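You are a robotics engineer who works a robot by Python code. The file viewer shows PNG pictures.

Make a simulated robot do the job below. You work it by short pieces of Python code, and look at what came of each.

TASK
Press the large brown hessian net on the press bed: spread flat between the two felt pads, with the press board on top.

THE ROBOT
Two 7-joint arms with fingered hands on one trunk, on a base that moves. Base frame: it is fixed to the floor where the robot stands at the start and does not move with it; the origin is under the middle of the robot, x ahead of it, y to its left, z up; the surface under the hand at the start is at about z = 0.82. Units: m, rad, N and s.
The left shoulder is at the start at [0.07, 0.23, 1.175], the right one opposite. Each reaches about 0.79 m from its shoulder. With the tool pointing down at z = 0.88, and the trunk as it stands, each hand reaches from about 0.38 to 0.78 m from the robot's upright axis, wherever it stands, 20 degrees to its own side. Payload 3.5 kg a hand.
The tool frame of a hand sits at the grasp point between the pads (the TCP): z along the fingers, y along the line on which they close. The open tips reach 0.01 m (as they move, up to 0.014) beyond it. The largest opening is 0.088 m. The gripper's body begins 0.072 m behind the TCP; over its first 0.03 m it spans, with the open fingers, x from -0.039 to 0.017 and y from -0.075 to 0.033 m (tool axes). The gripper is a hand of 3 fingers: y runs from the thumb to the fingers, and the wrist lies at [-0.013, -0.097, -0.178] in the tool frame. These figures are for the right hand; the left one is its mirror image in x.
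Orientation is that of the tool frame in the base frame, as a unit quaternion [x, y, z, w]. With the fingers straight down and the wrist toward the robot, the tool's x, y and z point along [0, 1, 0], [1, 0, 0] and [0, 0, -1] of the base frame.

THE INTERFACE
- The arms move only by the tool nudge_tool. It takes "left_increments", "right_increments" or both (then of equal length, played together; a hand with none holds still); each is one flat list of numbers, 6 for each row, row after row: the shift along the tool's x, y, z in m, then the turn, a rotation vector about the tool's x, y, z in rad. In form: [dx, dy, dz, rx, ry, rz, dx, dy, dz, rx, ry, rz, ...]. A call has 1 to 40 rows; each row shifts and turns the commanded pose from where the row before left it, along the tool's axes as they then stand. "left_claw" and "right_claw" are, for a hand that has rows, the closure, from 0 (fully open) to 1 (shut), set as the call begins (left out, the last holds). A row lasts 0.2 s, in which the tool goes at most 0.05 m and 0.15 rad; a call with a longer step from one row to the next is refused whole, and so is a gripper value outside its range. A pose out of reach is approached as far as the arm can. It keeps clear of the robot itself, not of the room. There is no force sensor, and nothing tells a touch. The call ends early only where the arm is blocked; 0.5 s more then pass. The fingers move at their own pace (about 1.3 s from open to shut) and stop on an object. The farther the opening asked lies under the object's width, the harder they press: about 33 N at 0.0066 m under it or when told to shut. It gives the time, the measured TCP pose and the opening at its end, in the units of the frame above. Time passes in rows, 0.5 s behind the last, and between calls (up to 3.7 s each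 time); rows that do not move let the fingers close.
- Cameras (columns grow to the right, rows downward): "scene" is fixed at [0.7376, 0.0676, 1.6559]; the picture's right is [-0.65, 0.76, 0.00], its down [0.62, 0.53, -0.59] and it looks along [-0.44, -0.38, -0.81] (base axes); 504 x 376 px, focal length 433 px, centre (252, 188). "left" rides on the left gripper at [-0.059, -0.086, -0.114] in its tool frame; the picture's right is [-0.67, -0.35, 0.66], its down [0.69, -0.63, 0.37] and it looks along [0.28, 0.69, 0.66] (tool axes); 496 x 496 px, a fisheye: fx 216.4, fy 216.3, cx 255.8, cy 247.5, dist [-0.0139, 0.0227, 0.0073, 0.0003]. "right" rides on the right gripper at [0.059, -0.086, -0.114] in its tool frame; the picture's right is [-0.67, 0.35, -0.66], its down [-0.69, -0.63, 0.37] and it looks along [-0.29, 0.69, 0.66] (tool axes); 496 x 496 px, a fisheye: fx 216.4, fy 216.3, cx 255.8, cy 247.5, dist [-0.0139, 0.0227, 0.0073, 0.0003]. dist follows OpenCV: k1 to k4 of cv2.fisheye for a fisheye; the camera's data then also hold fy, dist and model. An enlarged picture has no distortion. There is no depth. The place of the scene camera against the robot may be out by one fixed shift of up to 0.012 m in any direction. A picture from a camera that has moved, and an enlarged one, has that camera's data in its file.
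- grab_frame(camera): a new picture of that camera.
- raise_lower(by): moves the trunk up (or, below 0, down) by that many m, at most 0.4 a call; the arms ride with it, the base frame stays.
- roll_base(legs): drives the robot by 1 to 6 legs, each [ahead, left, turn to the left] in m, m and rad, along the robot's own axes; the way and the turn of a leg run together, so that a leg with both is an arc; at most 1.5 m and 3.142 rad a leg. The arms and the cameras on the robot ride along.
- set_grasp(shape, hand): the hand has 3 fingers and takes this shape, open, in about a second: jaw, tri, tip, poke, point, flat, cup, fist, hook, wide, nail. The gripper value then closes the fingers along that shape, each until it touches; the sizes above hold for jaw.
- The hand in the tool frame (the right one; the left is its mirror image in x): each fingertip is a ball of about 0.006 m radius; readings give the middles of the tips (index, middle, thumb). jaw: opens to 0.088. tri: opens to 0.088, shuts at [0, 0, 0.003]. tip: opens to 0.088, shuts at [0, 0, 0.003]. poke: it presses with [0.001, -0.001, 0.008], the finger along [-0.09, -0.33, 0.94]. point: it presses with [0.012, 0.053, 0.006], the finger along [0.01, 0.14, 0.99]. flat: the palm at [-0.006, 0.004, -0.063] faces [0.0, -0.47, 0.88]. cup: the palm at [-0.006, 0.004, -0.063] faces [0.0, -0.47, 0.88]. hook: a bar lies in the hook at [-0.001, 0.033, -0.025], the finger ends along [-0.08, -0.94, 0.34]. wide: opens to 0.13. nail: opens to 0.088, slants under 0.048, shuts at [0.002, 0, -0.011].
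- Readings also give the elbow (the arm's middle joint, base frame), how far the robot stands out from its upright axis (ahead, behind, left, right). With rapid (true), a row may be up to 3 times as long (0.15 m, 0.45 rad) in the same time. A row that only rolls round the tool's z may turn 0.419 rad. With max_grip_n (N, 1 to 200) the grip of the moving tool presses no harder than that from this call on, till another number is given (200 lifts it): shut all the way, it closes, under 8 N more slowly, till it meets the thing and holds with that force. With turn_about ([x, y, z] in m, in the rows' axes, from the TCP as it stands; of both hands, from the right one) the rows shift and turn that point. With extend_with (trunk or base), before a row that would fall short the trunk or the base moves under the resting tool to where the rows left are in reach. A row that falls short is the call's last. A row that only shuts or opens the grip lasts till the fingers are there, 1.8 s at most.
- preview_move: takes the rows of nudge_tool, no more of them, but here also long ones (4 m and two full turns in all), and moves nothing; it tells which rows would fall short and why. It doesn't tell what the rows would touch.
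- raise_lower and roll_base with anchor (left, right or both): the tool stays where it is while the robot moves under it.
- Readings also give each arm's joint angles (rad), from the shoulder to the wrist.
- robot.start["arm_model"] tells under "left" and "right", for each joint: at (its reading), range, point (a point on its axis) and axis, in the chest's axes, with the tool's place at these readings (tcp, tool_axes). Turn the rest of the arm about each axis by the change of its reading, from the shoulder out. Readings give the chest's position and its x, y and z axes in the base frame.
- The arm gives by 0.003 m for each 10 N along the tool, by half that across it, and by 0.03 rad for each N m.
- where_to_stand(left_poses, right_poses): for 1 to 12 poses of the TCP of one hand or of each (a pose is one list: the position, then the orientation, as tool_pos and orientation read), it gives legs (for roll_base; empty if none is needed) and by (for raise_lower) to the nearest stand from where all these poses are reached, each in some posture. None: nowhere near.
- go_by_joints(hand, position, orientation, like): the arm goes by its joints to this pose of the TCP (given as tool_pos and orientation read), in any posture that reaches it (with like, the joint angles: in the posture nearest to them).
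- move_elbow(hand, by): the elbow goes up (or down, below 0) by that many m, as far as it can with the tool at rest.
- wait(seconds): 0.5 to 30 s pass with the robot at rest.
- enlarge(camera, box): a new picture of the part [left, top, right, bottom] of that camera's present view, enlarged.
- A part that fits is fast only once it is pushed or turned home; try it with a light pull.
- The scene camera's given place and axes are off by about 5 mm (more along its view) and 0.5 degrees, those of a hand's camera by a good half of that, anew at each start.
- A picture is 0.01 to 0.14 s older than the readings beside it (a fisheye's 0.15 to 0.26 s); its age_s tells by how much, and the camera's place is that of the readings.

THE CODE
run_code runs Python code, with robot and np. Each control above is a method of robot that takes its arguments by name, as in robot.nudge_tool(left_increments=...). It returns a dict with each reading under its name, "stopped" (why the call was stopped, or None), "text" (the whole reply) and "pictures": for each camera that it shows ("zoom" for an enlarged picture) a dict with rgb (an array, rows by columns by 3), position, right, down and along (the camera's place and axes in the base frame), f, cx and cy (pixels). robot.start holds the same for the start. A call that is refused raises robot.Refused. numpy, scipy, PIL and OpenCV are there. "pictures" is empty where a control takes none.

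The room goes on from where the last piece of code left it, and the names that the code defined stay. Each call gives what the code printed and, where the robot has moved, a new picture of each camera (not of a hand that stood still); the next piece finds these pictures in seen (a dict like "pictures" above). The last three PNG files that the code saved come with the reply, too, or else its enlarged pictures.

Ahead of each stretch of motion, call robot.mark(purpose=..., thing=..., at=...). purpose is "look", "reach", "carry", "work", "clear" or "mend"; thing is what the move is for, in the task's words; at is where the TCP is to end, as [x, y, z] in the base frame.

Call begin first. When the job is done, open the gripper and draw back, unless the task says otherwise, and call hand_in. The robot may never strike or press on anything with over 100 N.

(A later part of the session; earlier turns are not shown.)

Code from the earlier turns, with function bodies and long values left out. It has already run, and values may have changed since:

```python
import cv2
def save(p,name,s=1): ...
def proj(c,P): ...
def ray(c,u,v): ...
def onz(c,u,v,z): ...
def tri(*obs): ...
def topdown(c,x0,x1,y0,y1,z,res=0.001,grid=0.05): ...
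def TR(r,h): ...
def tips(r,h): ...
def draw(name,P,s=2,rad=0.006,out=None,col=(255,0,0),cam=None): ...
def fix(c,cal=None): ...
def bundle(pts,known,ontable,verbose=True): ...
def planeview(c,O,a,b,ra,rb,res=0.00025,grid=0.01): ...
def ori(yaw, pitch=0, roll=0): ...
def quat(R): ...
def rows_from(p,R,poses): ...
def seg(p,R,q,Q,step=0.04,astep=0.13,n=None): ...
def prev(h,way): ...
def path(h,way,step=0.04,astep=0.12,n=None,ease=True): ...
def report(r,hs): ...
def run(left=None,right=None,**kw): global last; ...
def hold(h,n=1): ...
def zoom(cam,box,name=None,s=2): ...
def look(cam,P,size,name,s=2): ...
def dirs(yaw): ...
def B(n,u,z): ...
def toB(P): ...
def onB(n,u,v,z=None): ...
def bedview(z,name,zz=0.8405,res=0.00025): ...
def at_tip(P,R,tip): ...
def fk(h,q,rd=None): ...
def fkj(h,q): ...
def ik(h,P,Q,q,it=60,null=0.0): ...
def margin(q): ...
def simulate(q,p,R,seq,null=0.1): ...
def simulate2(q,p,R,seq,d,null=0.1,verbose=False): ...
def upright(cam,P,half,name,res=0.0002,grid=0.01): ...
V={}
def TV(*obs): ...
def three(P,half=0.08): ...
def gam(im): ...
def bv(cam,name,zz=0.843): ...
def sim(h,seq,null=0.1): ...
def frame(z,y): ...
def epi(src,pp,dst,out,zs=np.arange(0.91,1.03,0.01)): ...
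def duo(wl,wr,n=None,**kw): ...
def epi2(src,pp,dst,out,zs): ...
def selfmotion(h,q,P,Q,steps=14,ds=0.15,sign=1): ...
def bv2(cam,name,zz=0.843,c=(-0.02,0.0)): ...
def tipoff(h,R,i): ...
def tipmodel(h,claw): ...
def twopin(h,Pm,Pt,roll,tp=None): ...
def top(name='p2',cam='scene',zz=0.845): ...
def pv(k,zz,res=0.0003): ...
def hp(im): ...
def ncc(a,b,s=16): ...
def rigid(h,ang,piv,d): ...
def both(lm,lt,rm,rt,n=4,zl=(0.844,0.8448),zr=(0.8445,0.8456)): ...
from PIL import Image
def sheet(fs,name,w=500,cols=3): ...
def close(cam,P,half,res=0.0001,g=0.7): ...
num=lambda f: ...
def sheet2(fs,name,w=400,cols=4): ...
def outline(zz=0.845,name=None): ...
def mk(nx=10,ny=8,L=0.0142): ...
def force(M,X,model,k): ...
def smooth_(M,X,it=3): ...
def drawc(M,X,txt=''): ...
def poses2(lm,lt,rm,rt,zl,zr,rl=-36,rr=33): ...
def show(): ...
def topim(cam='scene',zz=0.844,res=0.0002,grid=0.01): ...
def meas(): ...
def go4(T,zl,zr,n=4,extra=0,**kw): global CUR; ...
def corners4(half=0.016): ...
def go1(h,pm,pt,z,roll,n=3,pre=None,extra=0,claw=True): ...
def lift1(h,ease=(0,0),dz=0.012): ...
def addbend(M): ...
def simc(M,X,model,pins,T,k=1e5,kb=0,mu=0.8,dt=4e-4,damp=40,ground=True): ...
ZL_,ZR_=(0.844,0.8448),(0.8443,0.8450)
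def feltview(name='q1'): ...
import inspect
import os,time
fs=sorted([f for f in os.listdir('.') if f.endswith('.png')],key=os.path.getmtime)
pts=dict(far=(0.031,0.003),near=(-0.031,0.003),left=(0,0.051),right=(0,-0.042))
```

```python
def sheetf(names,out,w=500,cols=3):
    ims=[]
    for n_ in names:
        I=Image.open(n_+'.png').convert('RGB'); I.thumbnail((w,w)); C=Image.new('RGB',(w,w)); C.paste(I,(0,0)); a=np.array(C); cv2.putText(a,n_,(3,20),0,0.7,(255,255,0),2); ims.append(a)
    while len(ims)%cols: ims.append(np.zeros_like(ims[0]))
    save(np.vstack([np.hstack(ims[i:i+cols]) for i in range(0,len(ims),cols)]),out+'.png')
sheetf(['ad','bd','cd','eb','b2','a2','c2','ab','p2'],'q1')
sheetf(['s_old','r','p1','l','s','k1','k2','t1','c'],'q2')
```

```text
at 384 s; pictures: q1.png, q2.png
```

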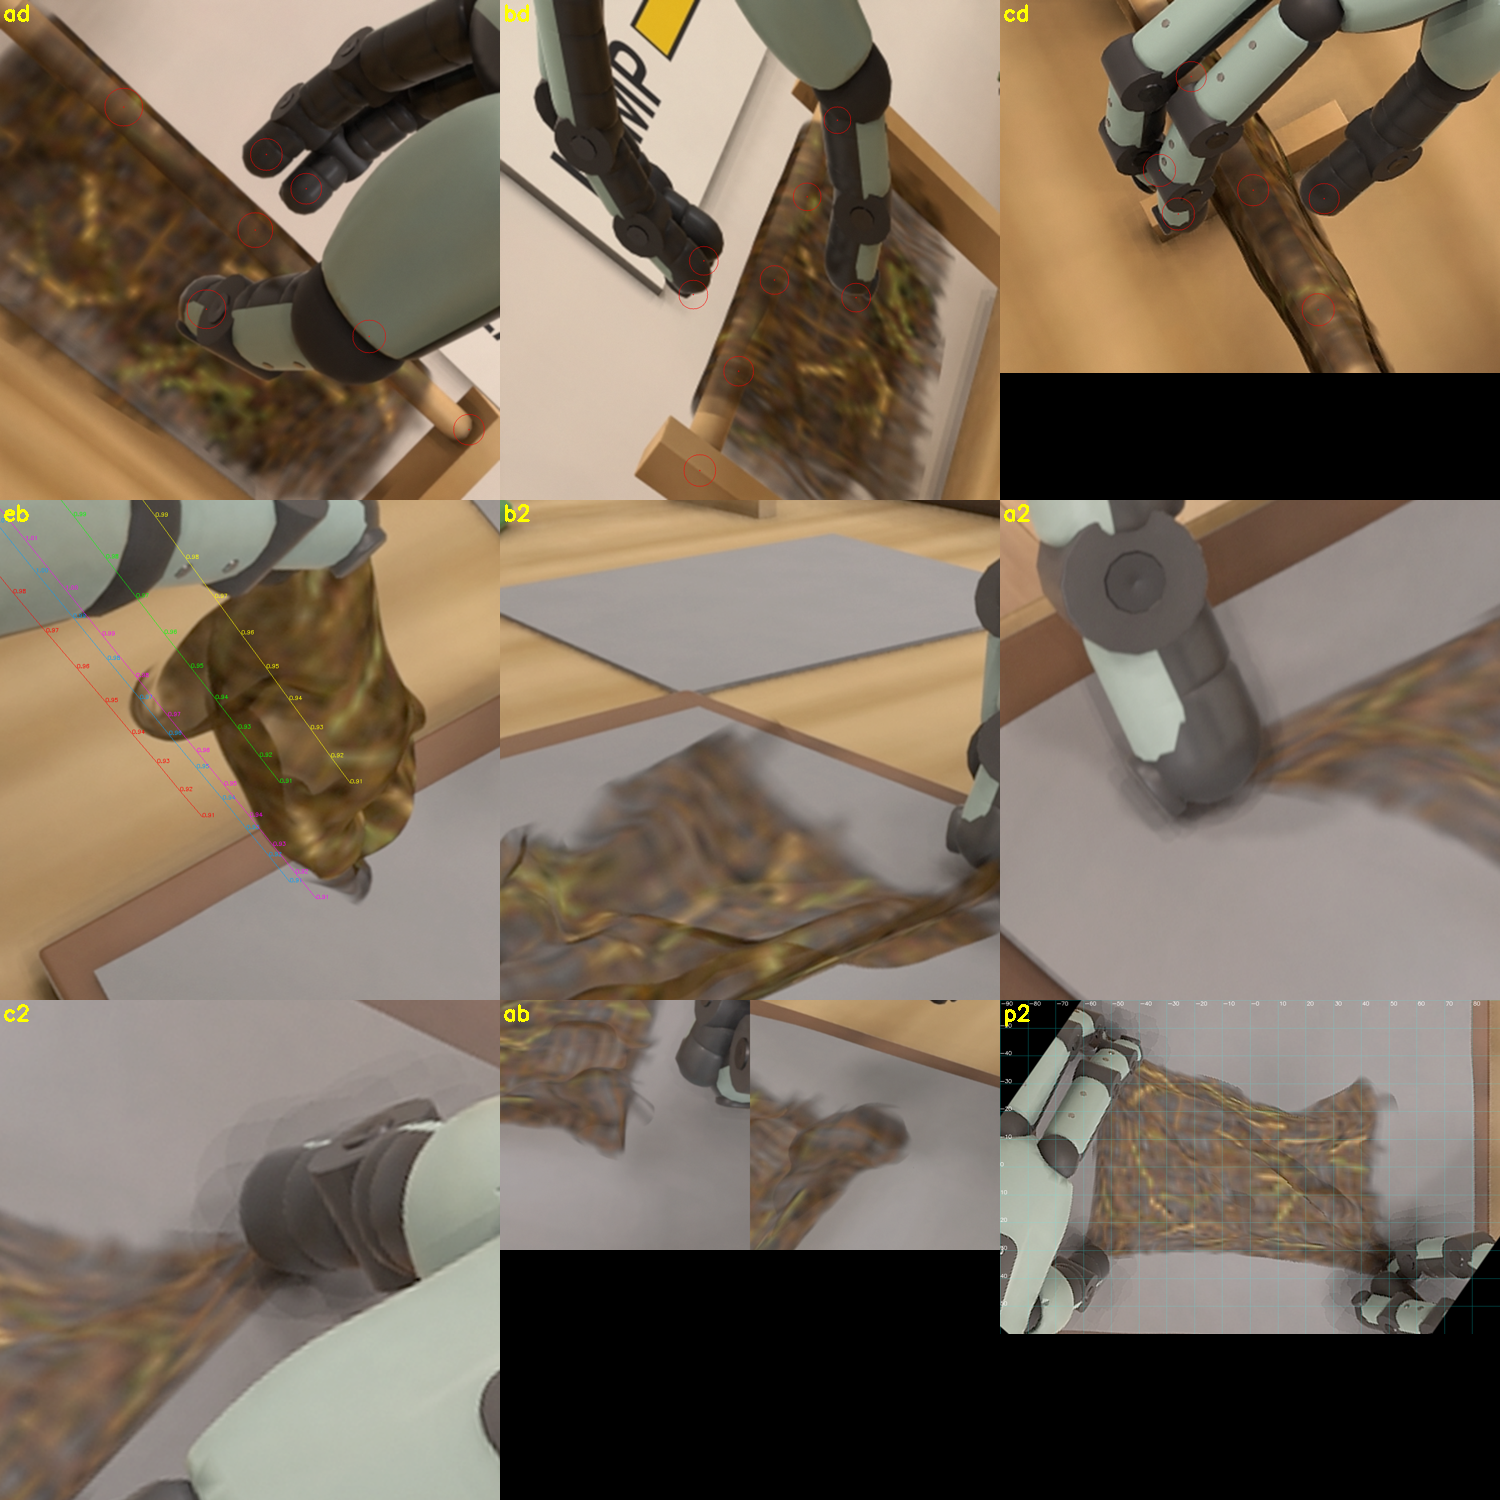

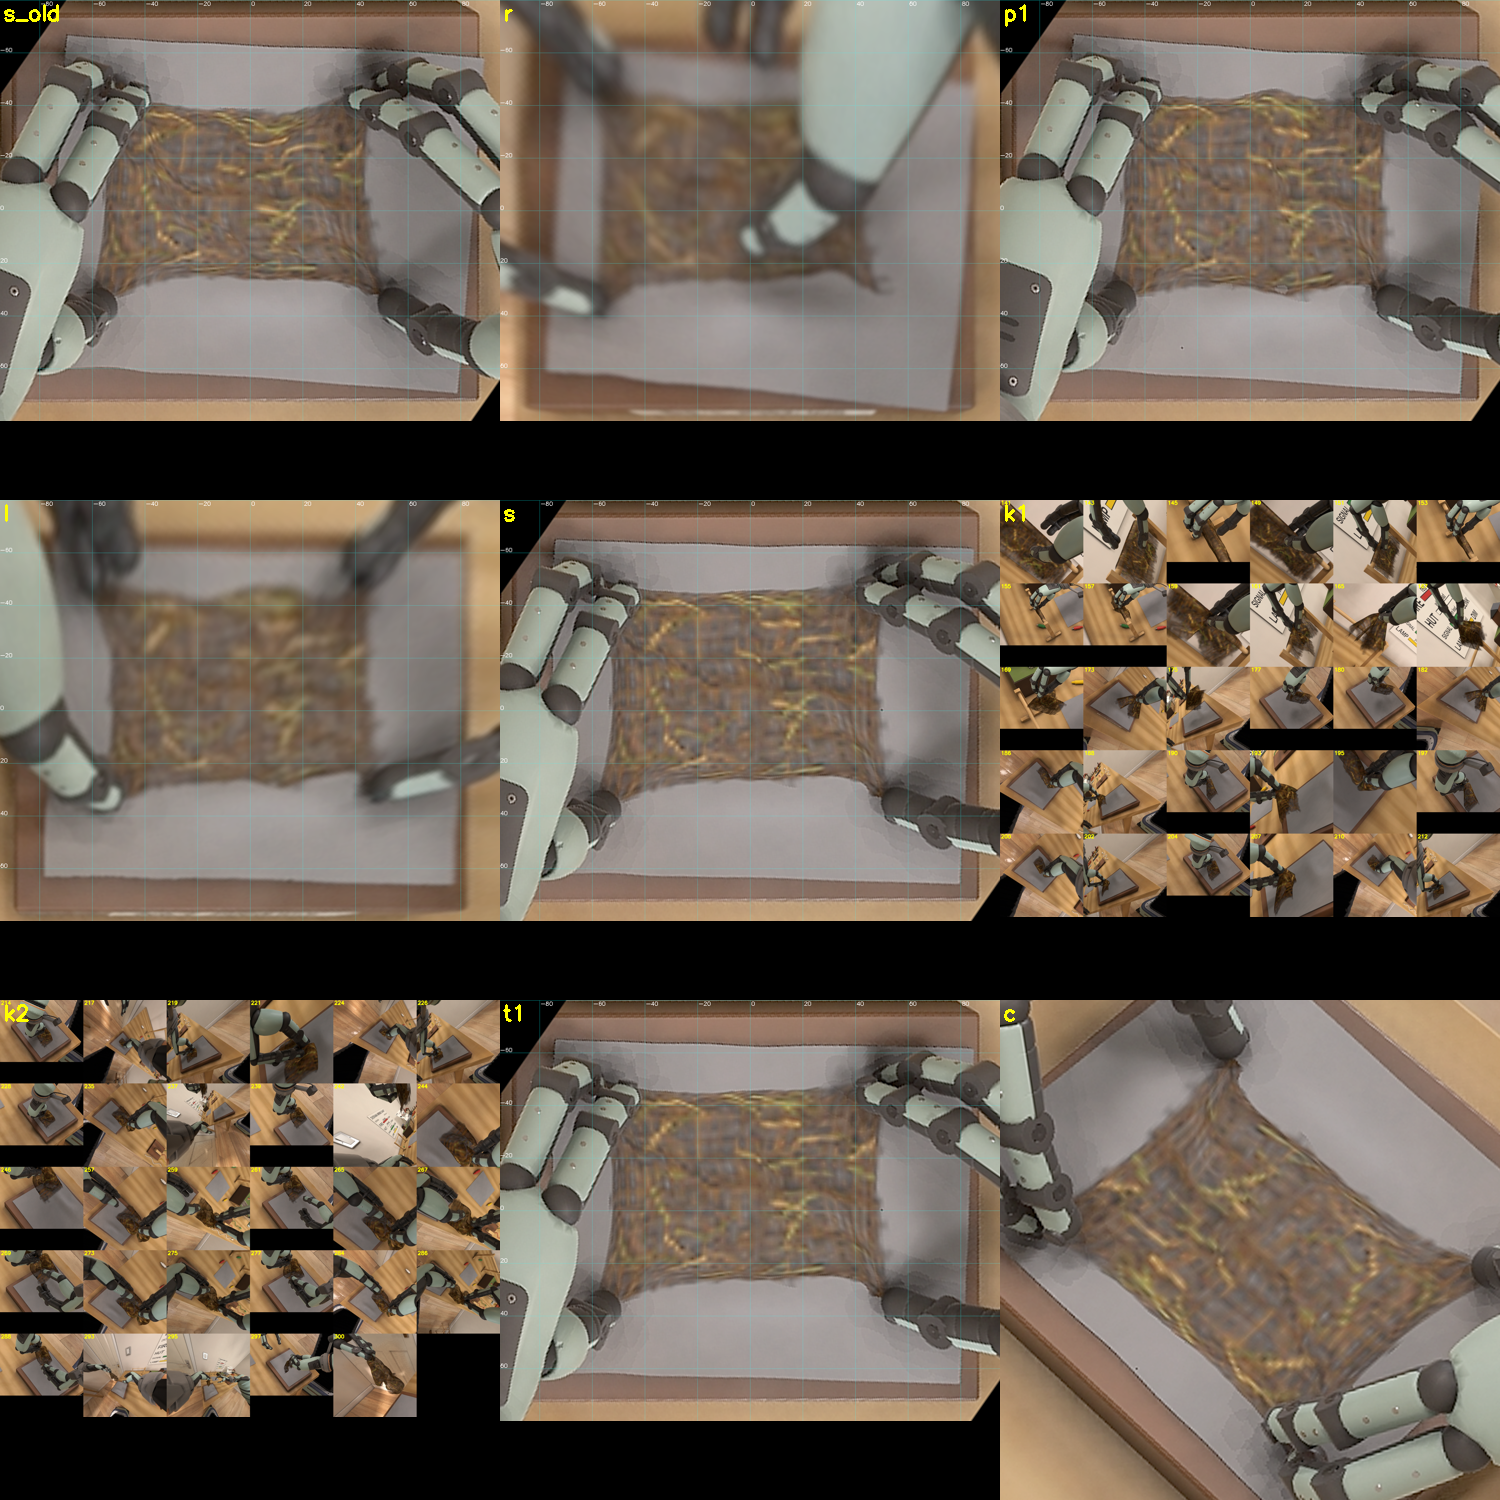

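```python
pf=sorted([f for f in os.listdir('pics') if f.endswith('.png')],key=lambda f:int(f.split('_')[0]) if f.split('_')[0].isdigit() else 0)
print(len(pf)); sel=[f for f in pf if f.split('_')[0].isdigit() and 295<=int(f.split('_')[0])<=400]; print(sel)
fs=['pics/'+f for f in sel]
n_=len(fs); 
sheet2(fs[:36],'q1.png',w=260,cols=6); sheet2(fs[36:72],'q2.png',w=260,cols=6); sheet2(fs[72:108],'q3.png',w=260,cols=6)
```

```text
1529
['295_zoom.png', '296_scene.png', '297_zoom.png', '298_right.png', '298_left.png', '298_scene.png', '299_right.png', '300_zoom.png', '301_left.png', '302_zoom.png', '303_scene.png', '304_zoom.png', '305_right.png', '306_zoom.png', '307_scene.png', '308_zoom.png', '310_right.png', '311_zoom.png', '312_scene.png', '313_zoom.png', '314_left.png', '314_right.png', '314_scene.png', '315_right.png', '316_zoom.png', '317_left.png', '318_zoom.png', '319_scene.png', '320_zoom.png', '324_right.png', '324_scene.png', '324_left.png', '326_right.png', '327_zoom.png', '328_left.png', '329_zoom.png', '330_scene.png', '331_zoom.png', '332_left.png', '332_right.png', '332_scene.png', '333_right.png', '334_zoom.png', '335_scene.png', '336_zoom.png', '338_right.png', '339_zoom.png', '340_left.png', '341_zoom.png', '342_scene.png', '343_zoom.png', '344_left.png', '344_scene.png', '344_right.png', '346_right.png', '347_zoom.png', '348_scene.png', '349_zoom.png', '350_left.png', '350_scene.png', '350_right.png', '352_right.png', '353_zoom.png', '354_scene.png', '355_zoom.png', '356_scene.png', '356_right.png', '356_left.png', '359_right.png', '360_zoom.png', '361_left.png', '362_zoom.png', '363_scene.png', '364_zoom.png', '365_left.png', '365_right.png', '365_scene.png', '368_right.png', '369_zoom.png', '370_left.png', '371_zoom.png', '372_scene.png', '373_zoom.png',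 '374_scene.png', '374_left.png', '374_right.png', '375_right.png', '376_zoom.png', '377_scene.png', '378_zoom.png', '379_left.png', '380_zoom.png', '382_right.png', '382_left.png', '382_scene.png', '391_right.png', '391_left.png', '391_scene.png', '393_right.png', '394_zoom.png', '395_left.png', '396_zoom.png', '397_scene.png', '398_zoom.png', '399_left.png', '399_right.png', '399_scene.png', '400_scene.png']
at 384 s; pictures: q1.png, q2.png, q3.png
```

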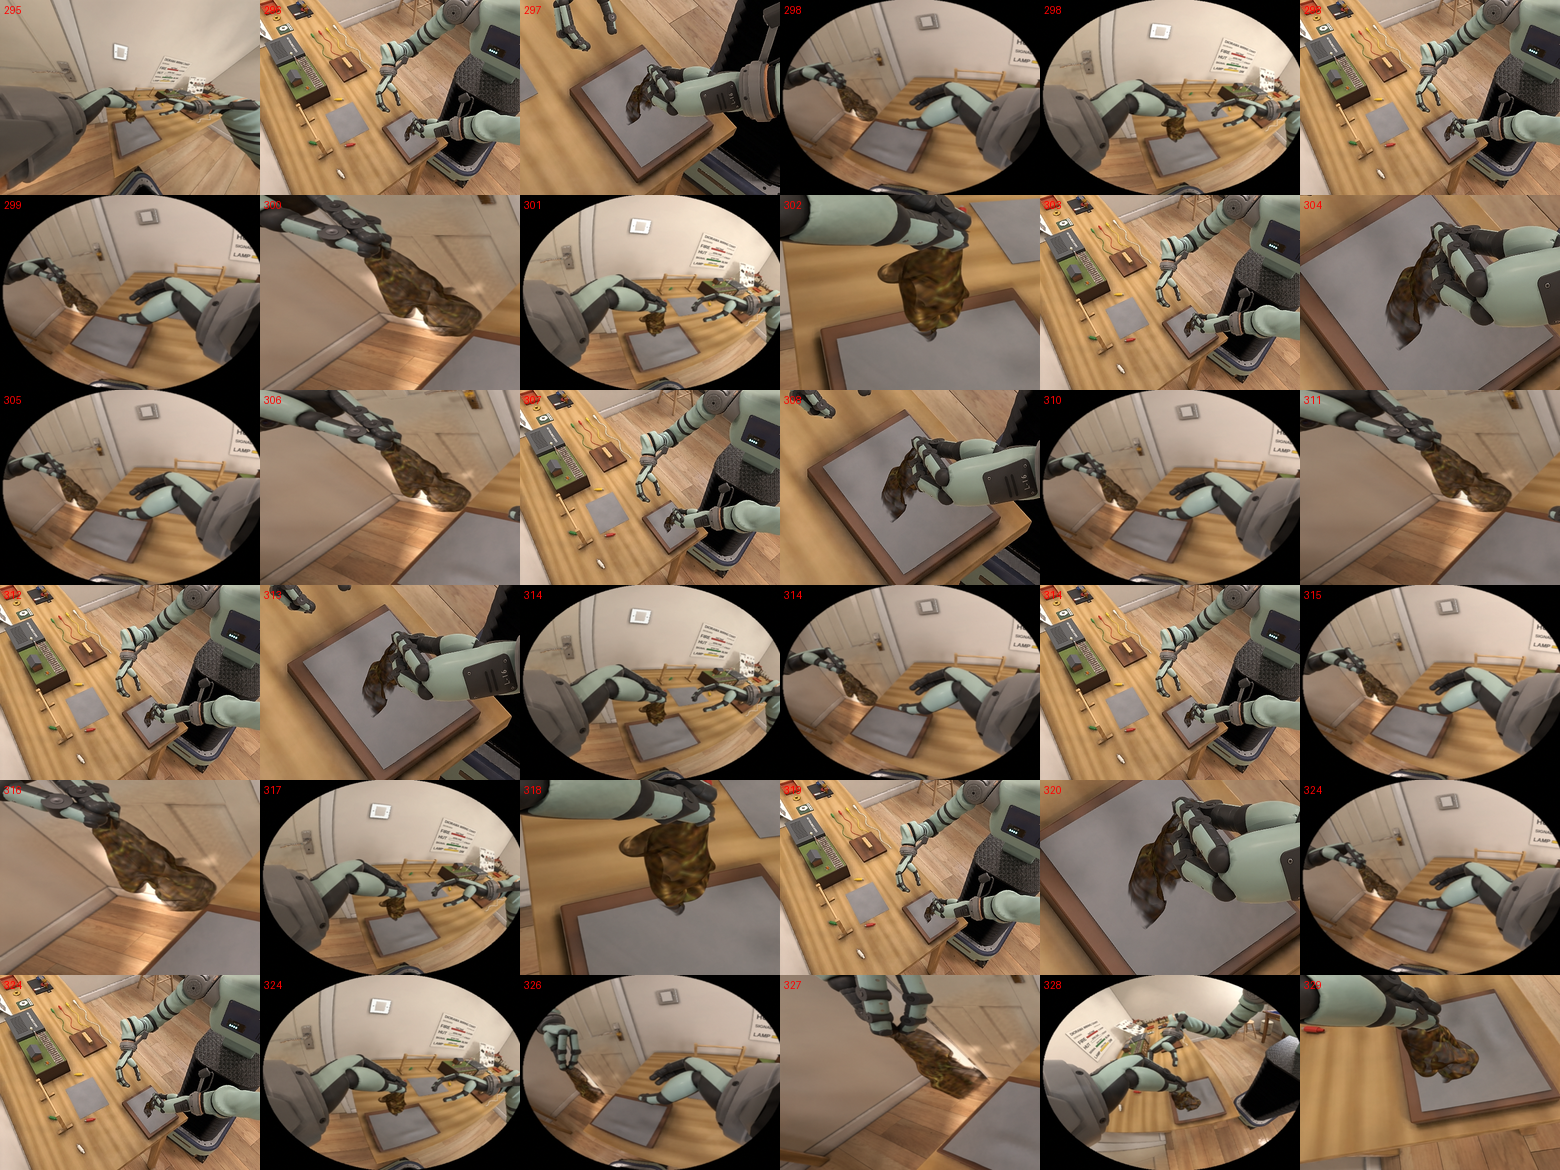

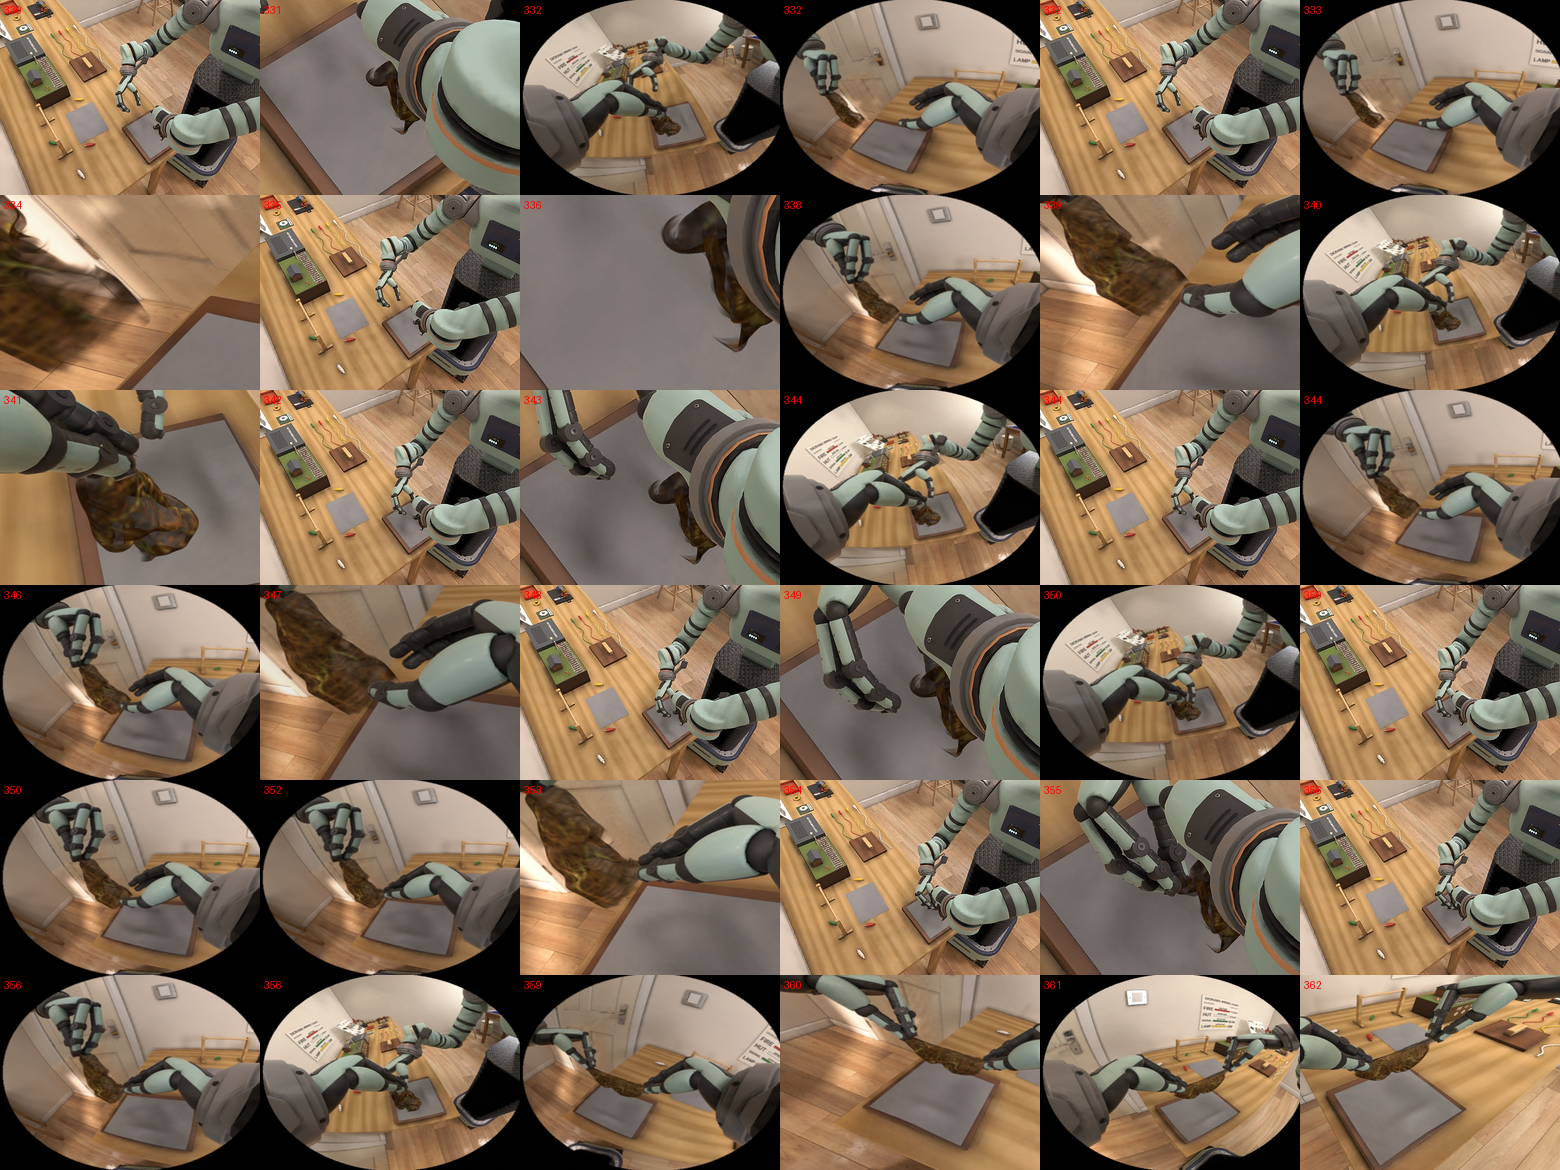

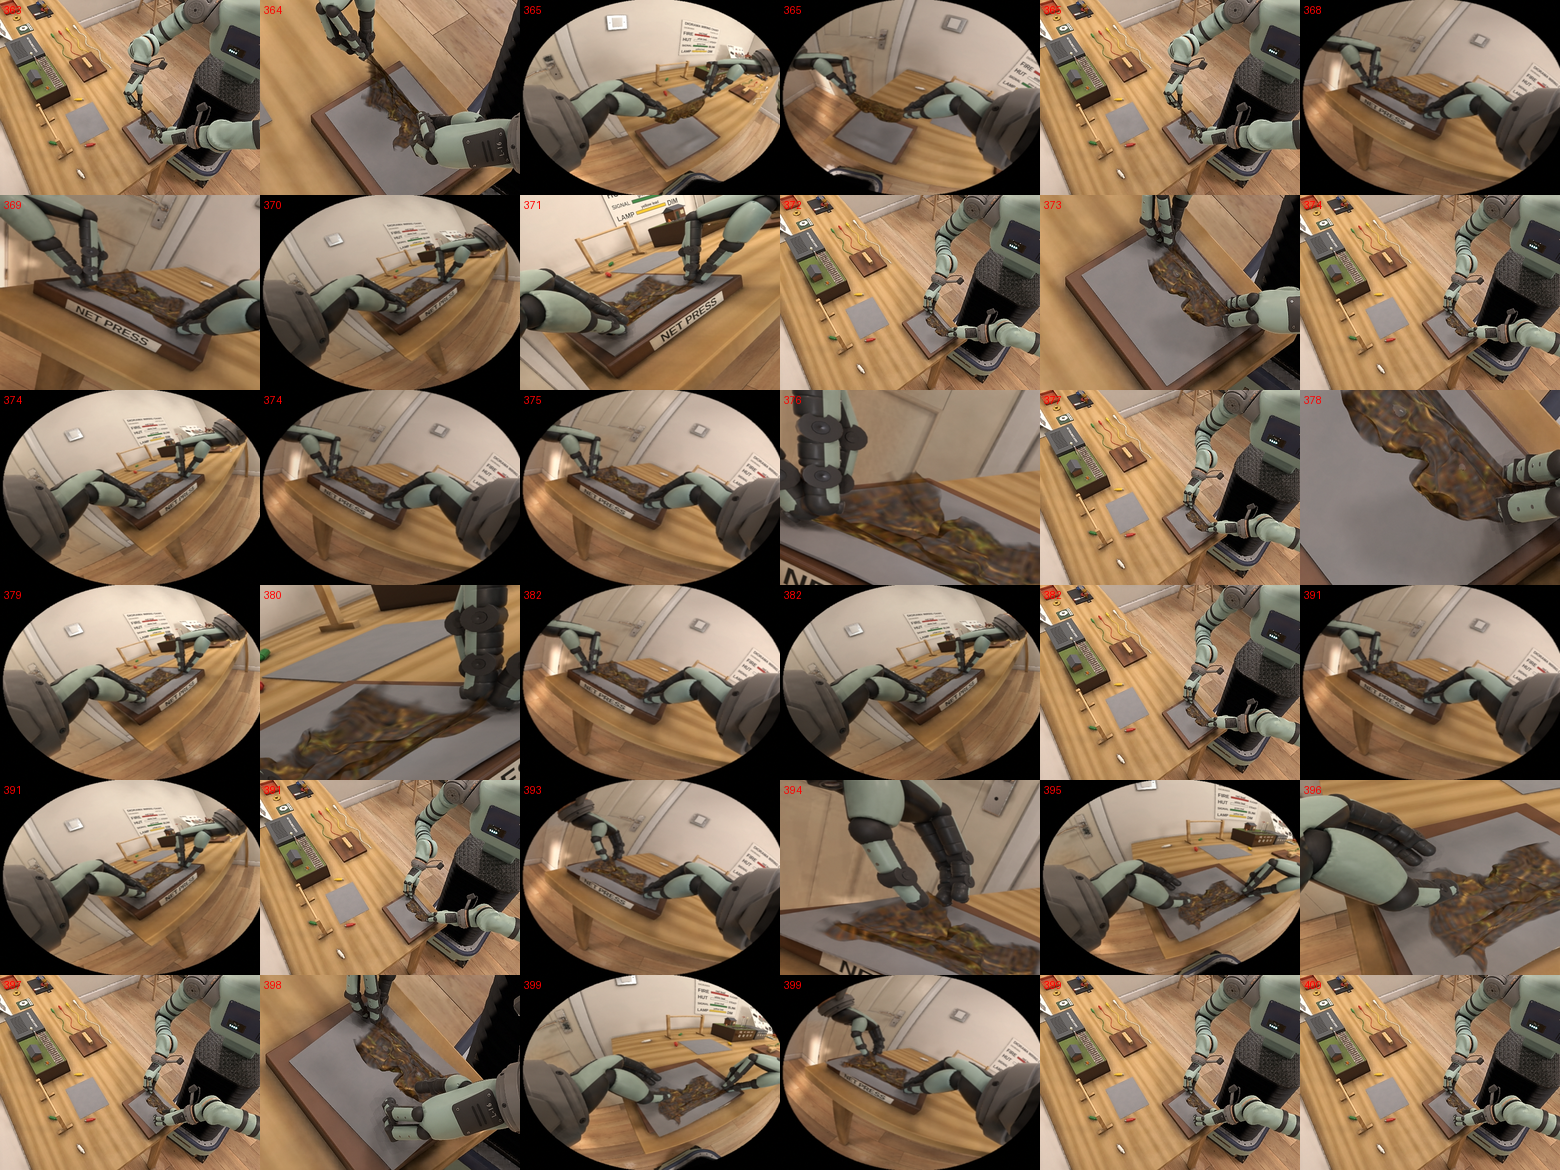

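```python
ids=[(int(f.split('_')[0]),f) for f in pf if f.split('_')[0].isdigit()]
ids.sort()
zs=[]
for i,(k,f) in enumerate(ids):
    if f.endswith('zoom.png') and k>=373:
        # camera of the grab just before
        pv_=[g for kk,g in ids if kk==k-1]
        cam=pv_[0].split('_')[1][:-4] if len(pv_)==1 else '?'
        zs.append((k,cam,f))
sz=[z for z in zs if z[1]=='scene']; print(len(zs),len(sz),[z[0] for z in sz])
def sheet3(L,name,w=390,cols=4):
    from PIL import ImageDraw
    h=int(w*0.75); rows=(len(L)+cols-1)//cols; S=Image.new('RGB',(w*cols,h*rows))
    for i,(k,cam,f) in enumerate(L):
        im=Image.fromarray(gam(np.array(Image.open('pics/'+f).convert('RGB').resize((w,h),Image.LANCZOS)))); S.paste(im,((i%cols)*w,(i//cols)*h)); ImageDraw.Draw(S).text(((i%cols)*w+4,(i//cols)*h+4),str(k),fill=(255,0,0))
    S.save(name)
sheet3(sz[:20],'q1.png'); sheet3(sz[20:40],'q2.png'); sheet3(sz[40:60],'q3.png')
```

```text
452 174 [373, 378, 398, 401, 416, 419, 429, 434, 445, 450, 465, 468, 479, 482, 491, 502, 509, 514, 525, 533, 544, 552, 556, 568, 571, 579, 588, 594, 598, 605, 614, 619, 627, 637, 647, 659, 662, 669, 677, 685, 692, 699, 703, 710, 720, 729, 737, 745, 753, 763, 766, 778, 781, 785, 793, 802, 806, 813, 820, 826, 840, 843, 848, 855, 863, 866, 891, 893, 895, 897, 917, 919, 921, 923, 925, 932, 934, 942, 948, 954, 957, 981, 983, 985, 987, 989, 996, 1001, 1006, 1012, 1014, 1039, 1041, 1043, 1045, 1047, 1052, 1056, 1079, 1081, 1083, 1085, 1105, 1107, 1109, 1111, 1137, 1139, 1141, 1143, 1149, 1172, 1174, 1176, 1178, 1184, 1205, 1207, 1209, 1211, 1217, 1225, 1227, 1248, 1250, 1252, 1254, 1274, 1276, 1278, 1280, 1285, 1287, 1292, 1294, 1305, 1312, 1314, 1335, 1337, 1339, 1341, 1345, 1347, 1369, 1371, 1373, 1375, 1377, 1386, 1388, 1391, 1393, 1414, 1416, 1418, 1420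, 1422, 1429, 1435, 1455, 1457, 1459, 1461, 1463, 1484, 1486, 1488, 1490, 1492, 1511, 1513, 1515, 1517]
at 384 s; pictures: q1.png, q2.png, q3.png
```

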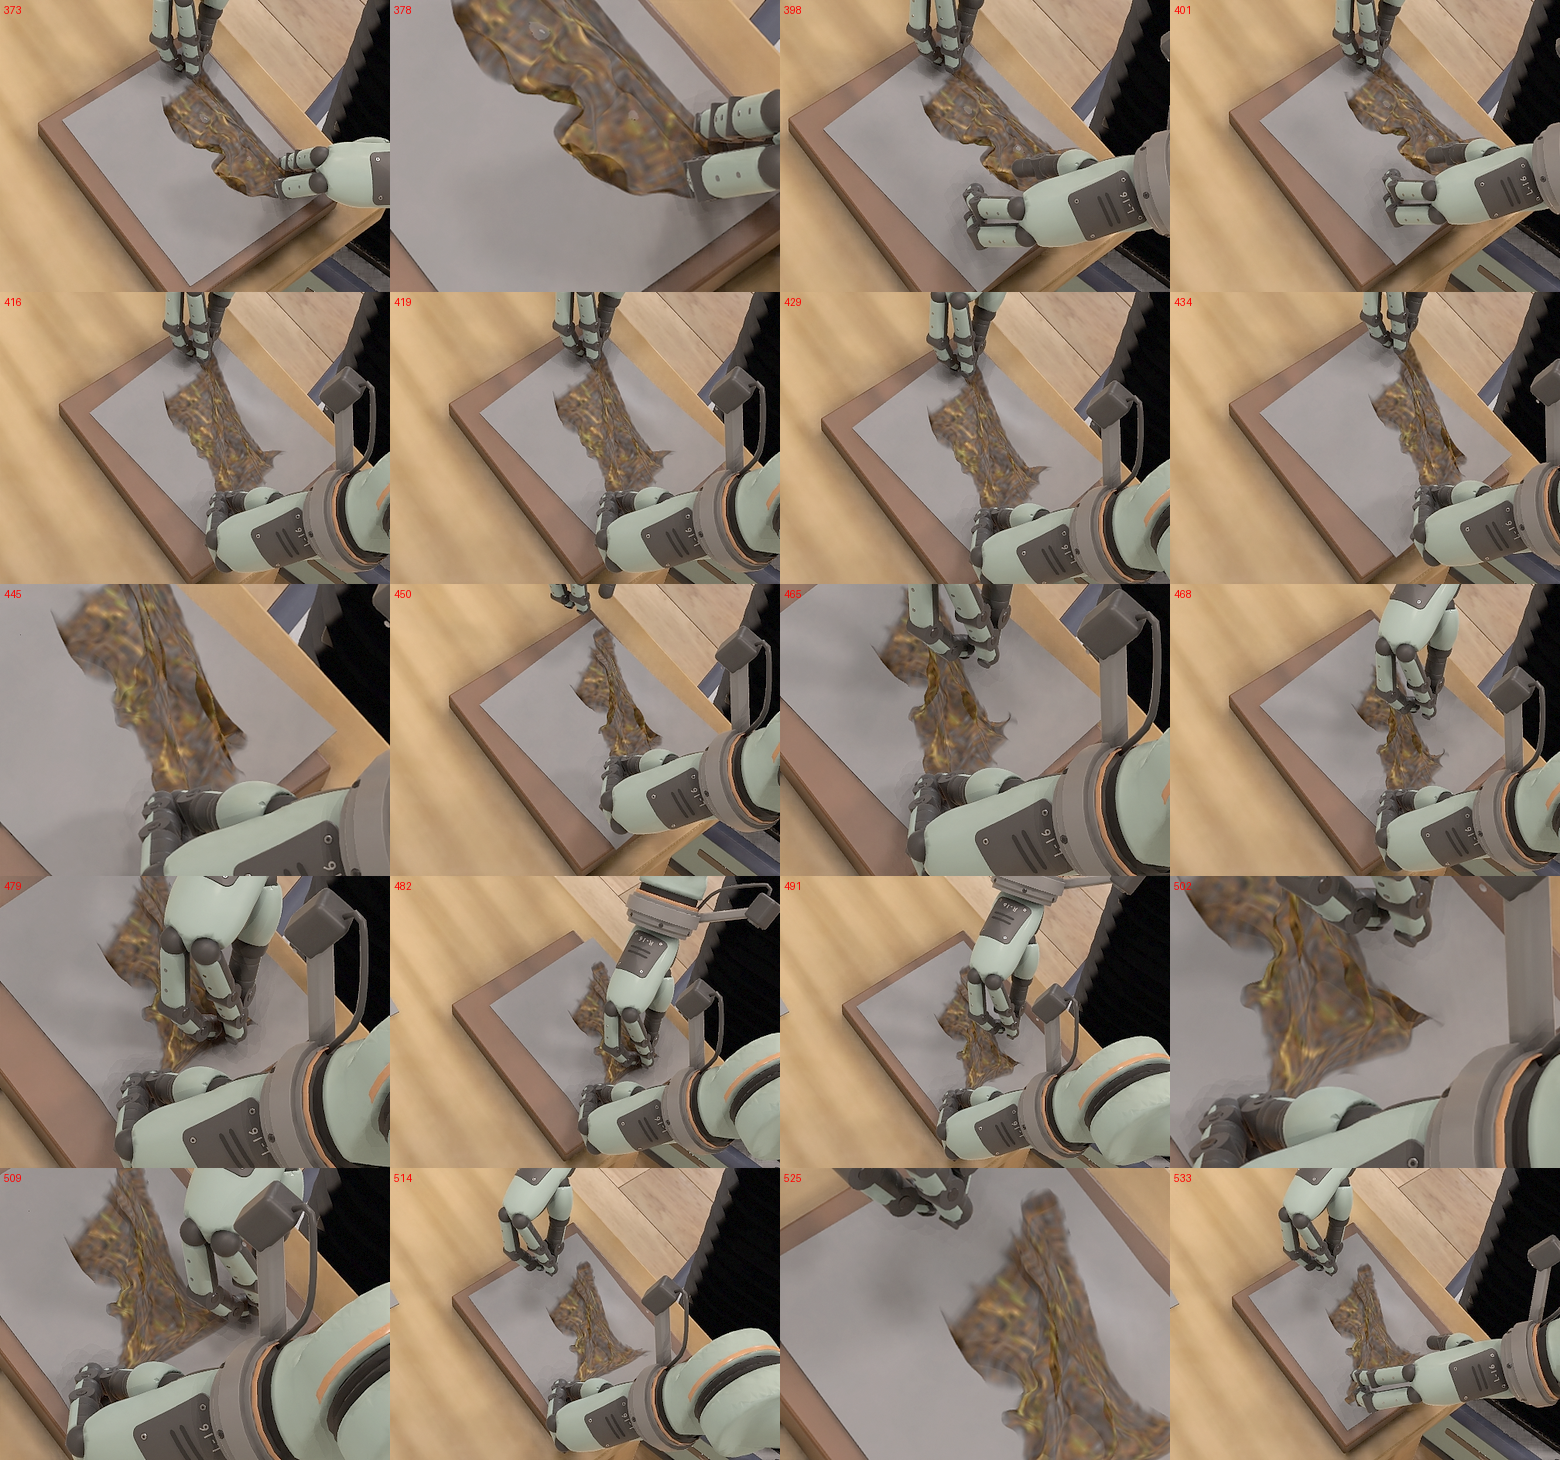

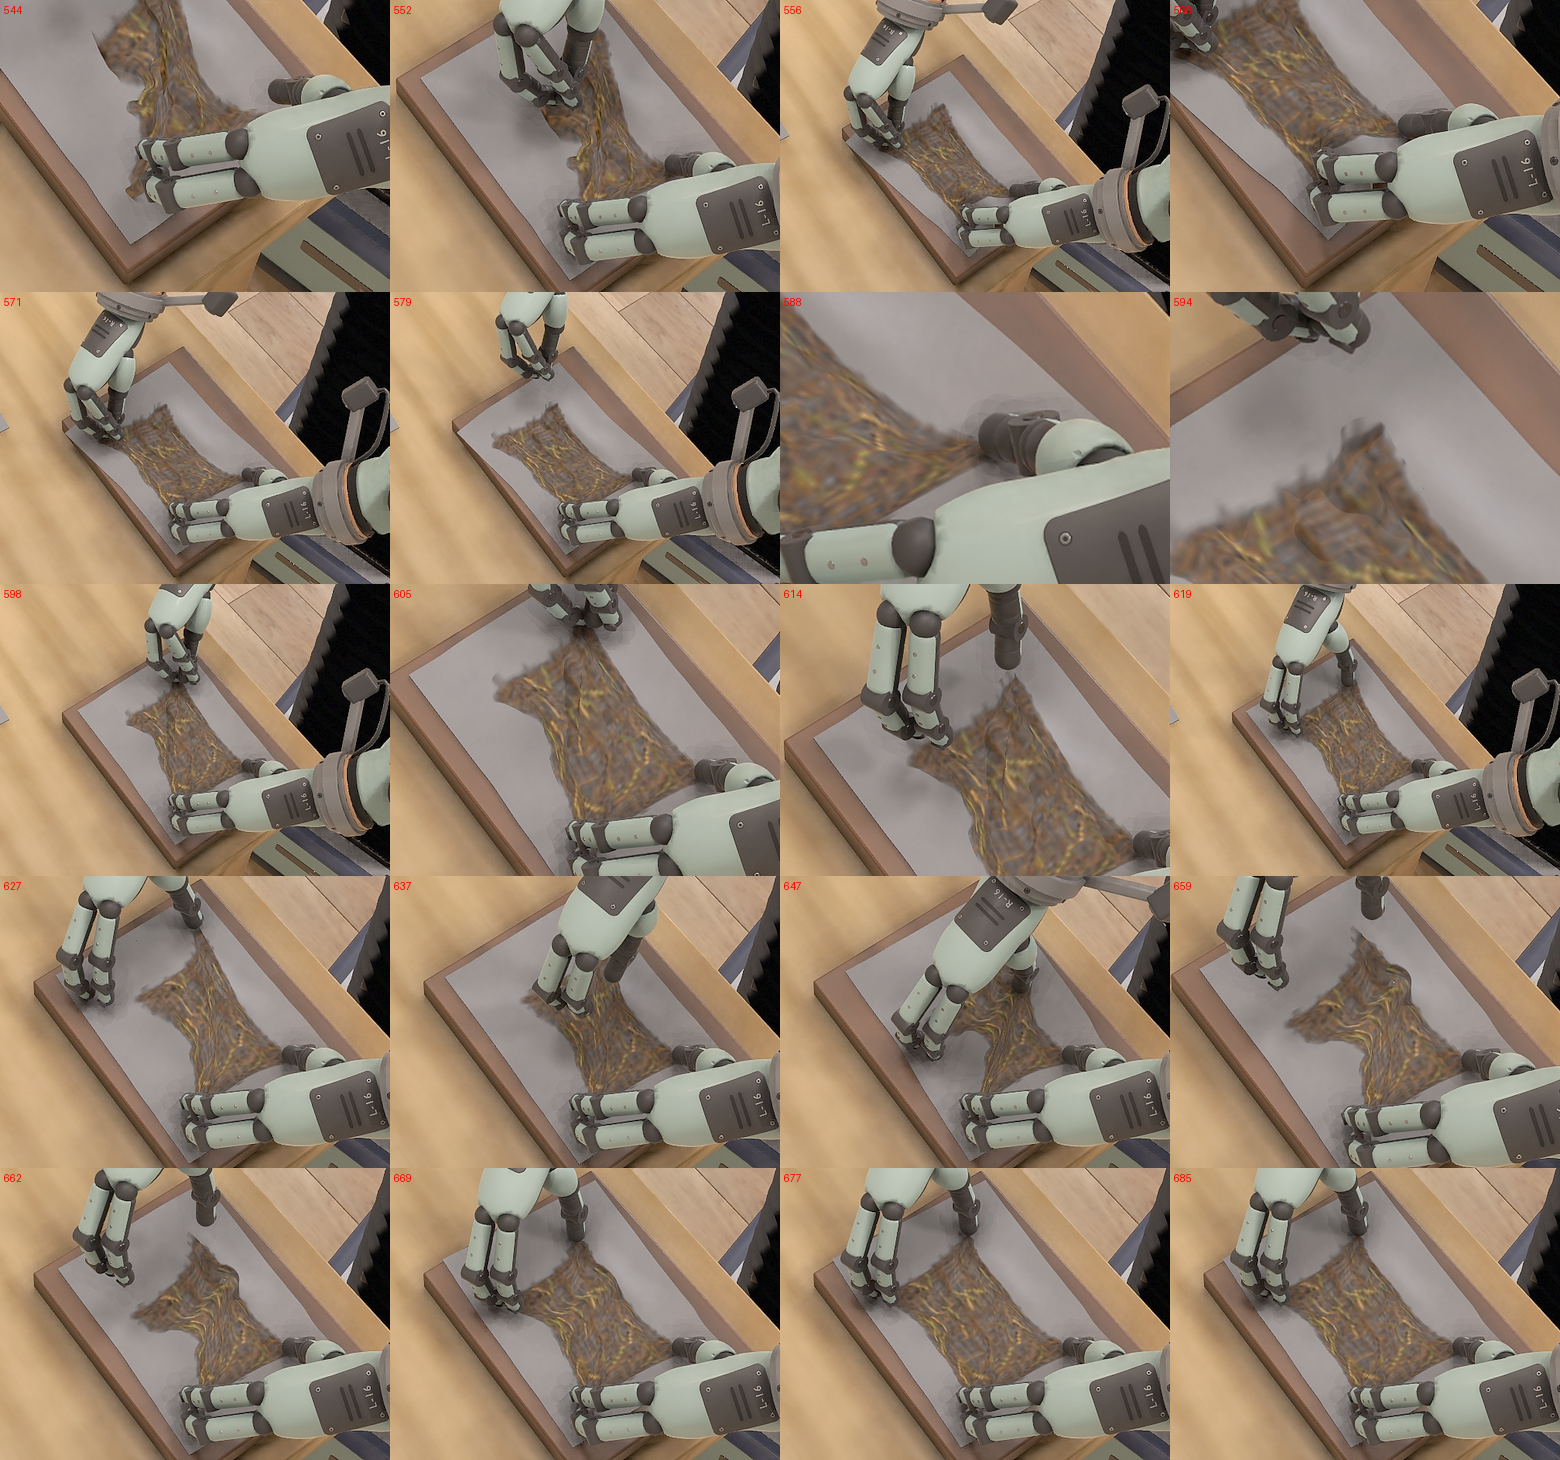

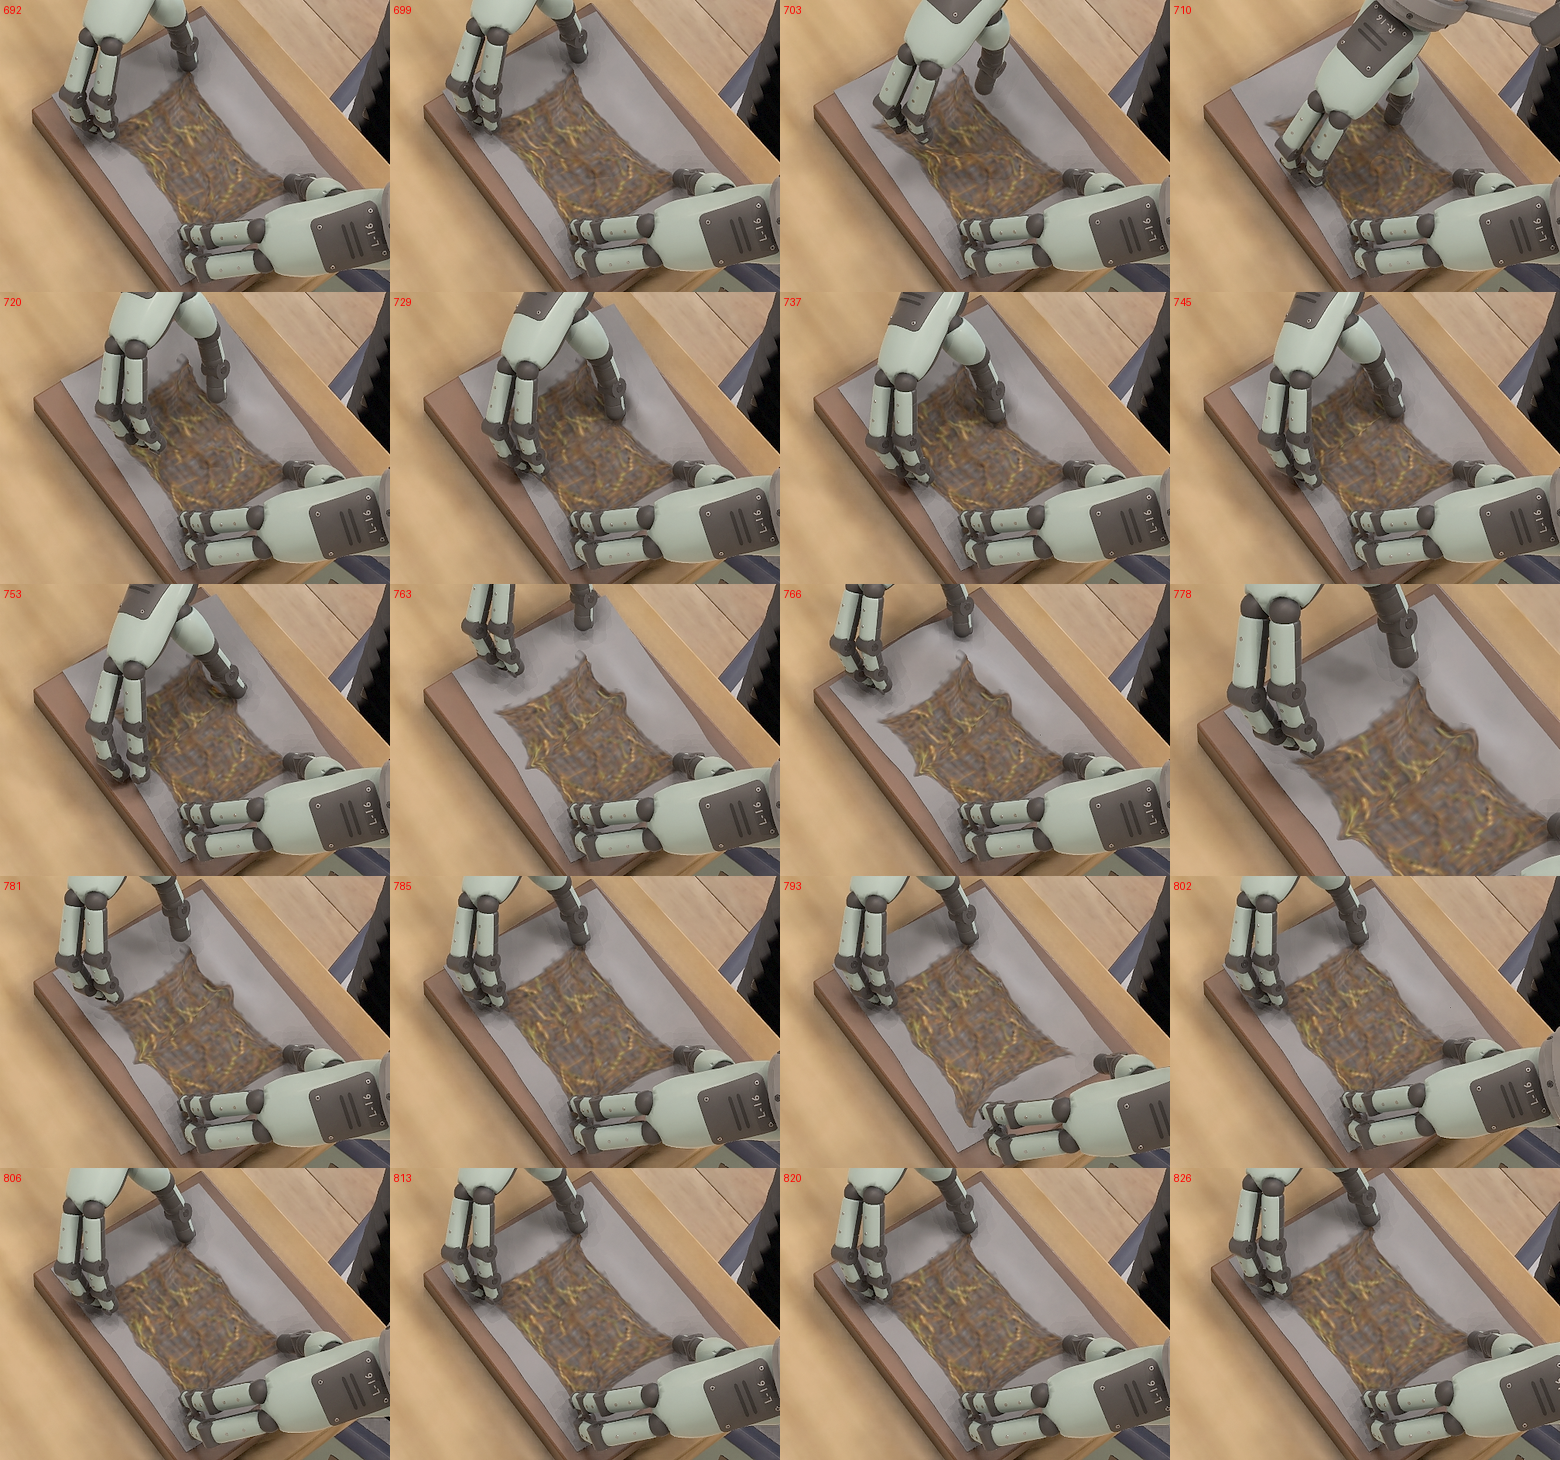

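```python
big=[]
for z_ in sz[60:]:
    im=Image.open('pics/'+z_[2]).convert('RGB'); a=np.array(im).astype(int)
    # keep wide views: contain table colour
    wood=((a[...,0]-a[...,2])>75).mean()
    if wood>0.12: big.append(z_)
print(len(big),[b_[0] for b_ in big])
sheet3(big[:20],'q1.png'); sheet3(big[20:40],'q2.png')
if len(big)>40: sheet3(big[40:60],'q3.png')
```

```text
56 [840, 843, 848, 863, 866, 895, 921, 925, 932, 934, 942, 948, 954, 957, 985, 989, 996, 1001, 1006, 1012, 1014, 1047, 1052, 1056, 1107, 1149, 1174, 1184, 1207, 1217, 1225, 1227, 1252, 1278, 1285, 1287, 1292, 1294, 1312, 1314, 1339, 1341, 1345, 1347, 1373, 1377, 1386, 1388, 1391, 1393, 1420, 1422, 1435, 1463, 1490, 1492]
at 384 s; pictures: q1.png, q2.png, q3.png
```

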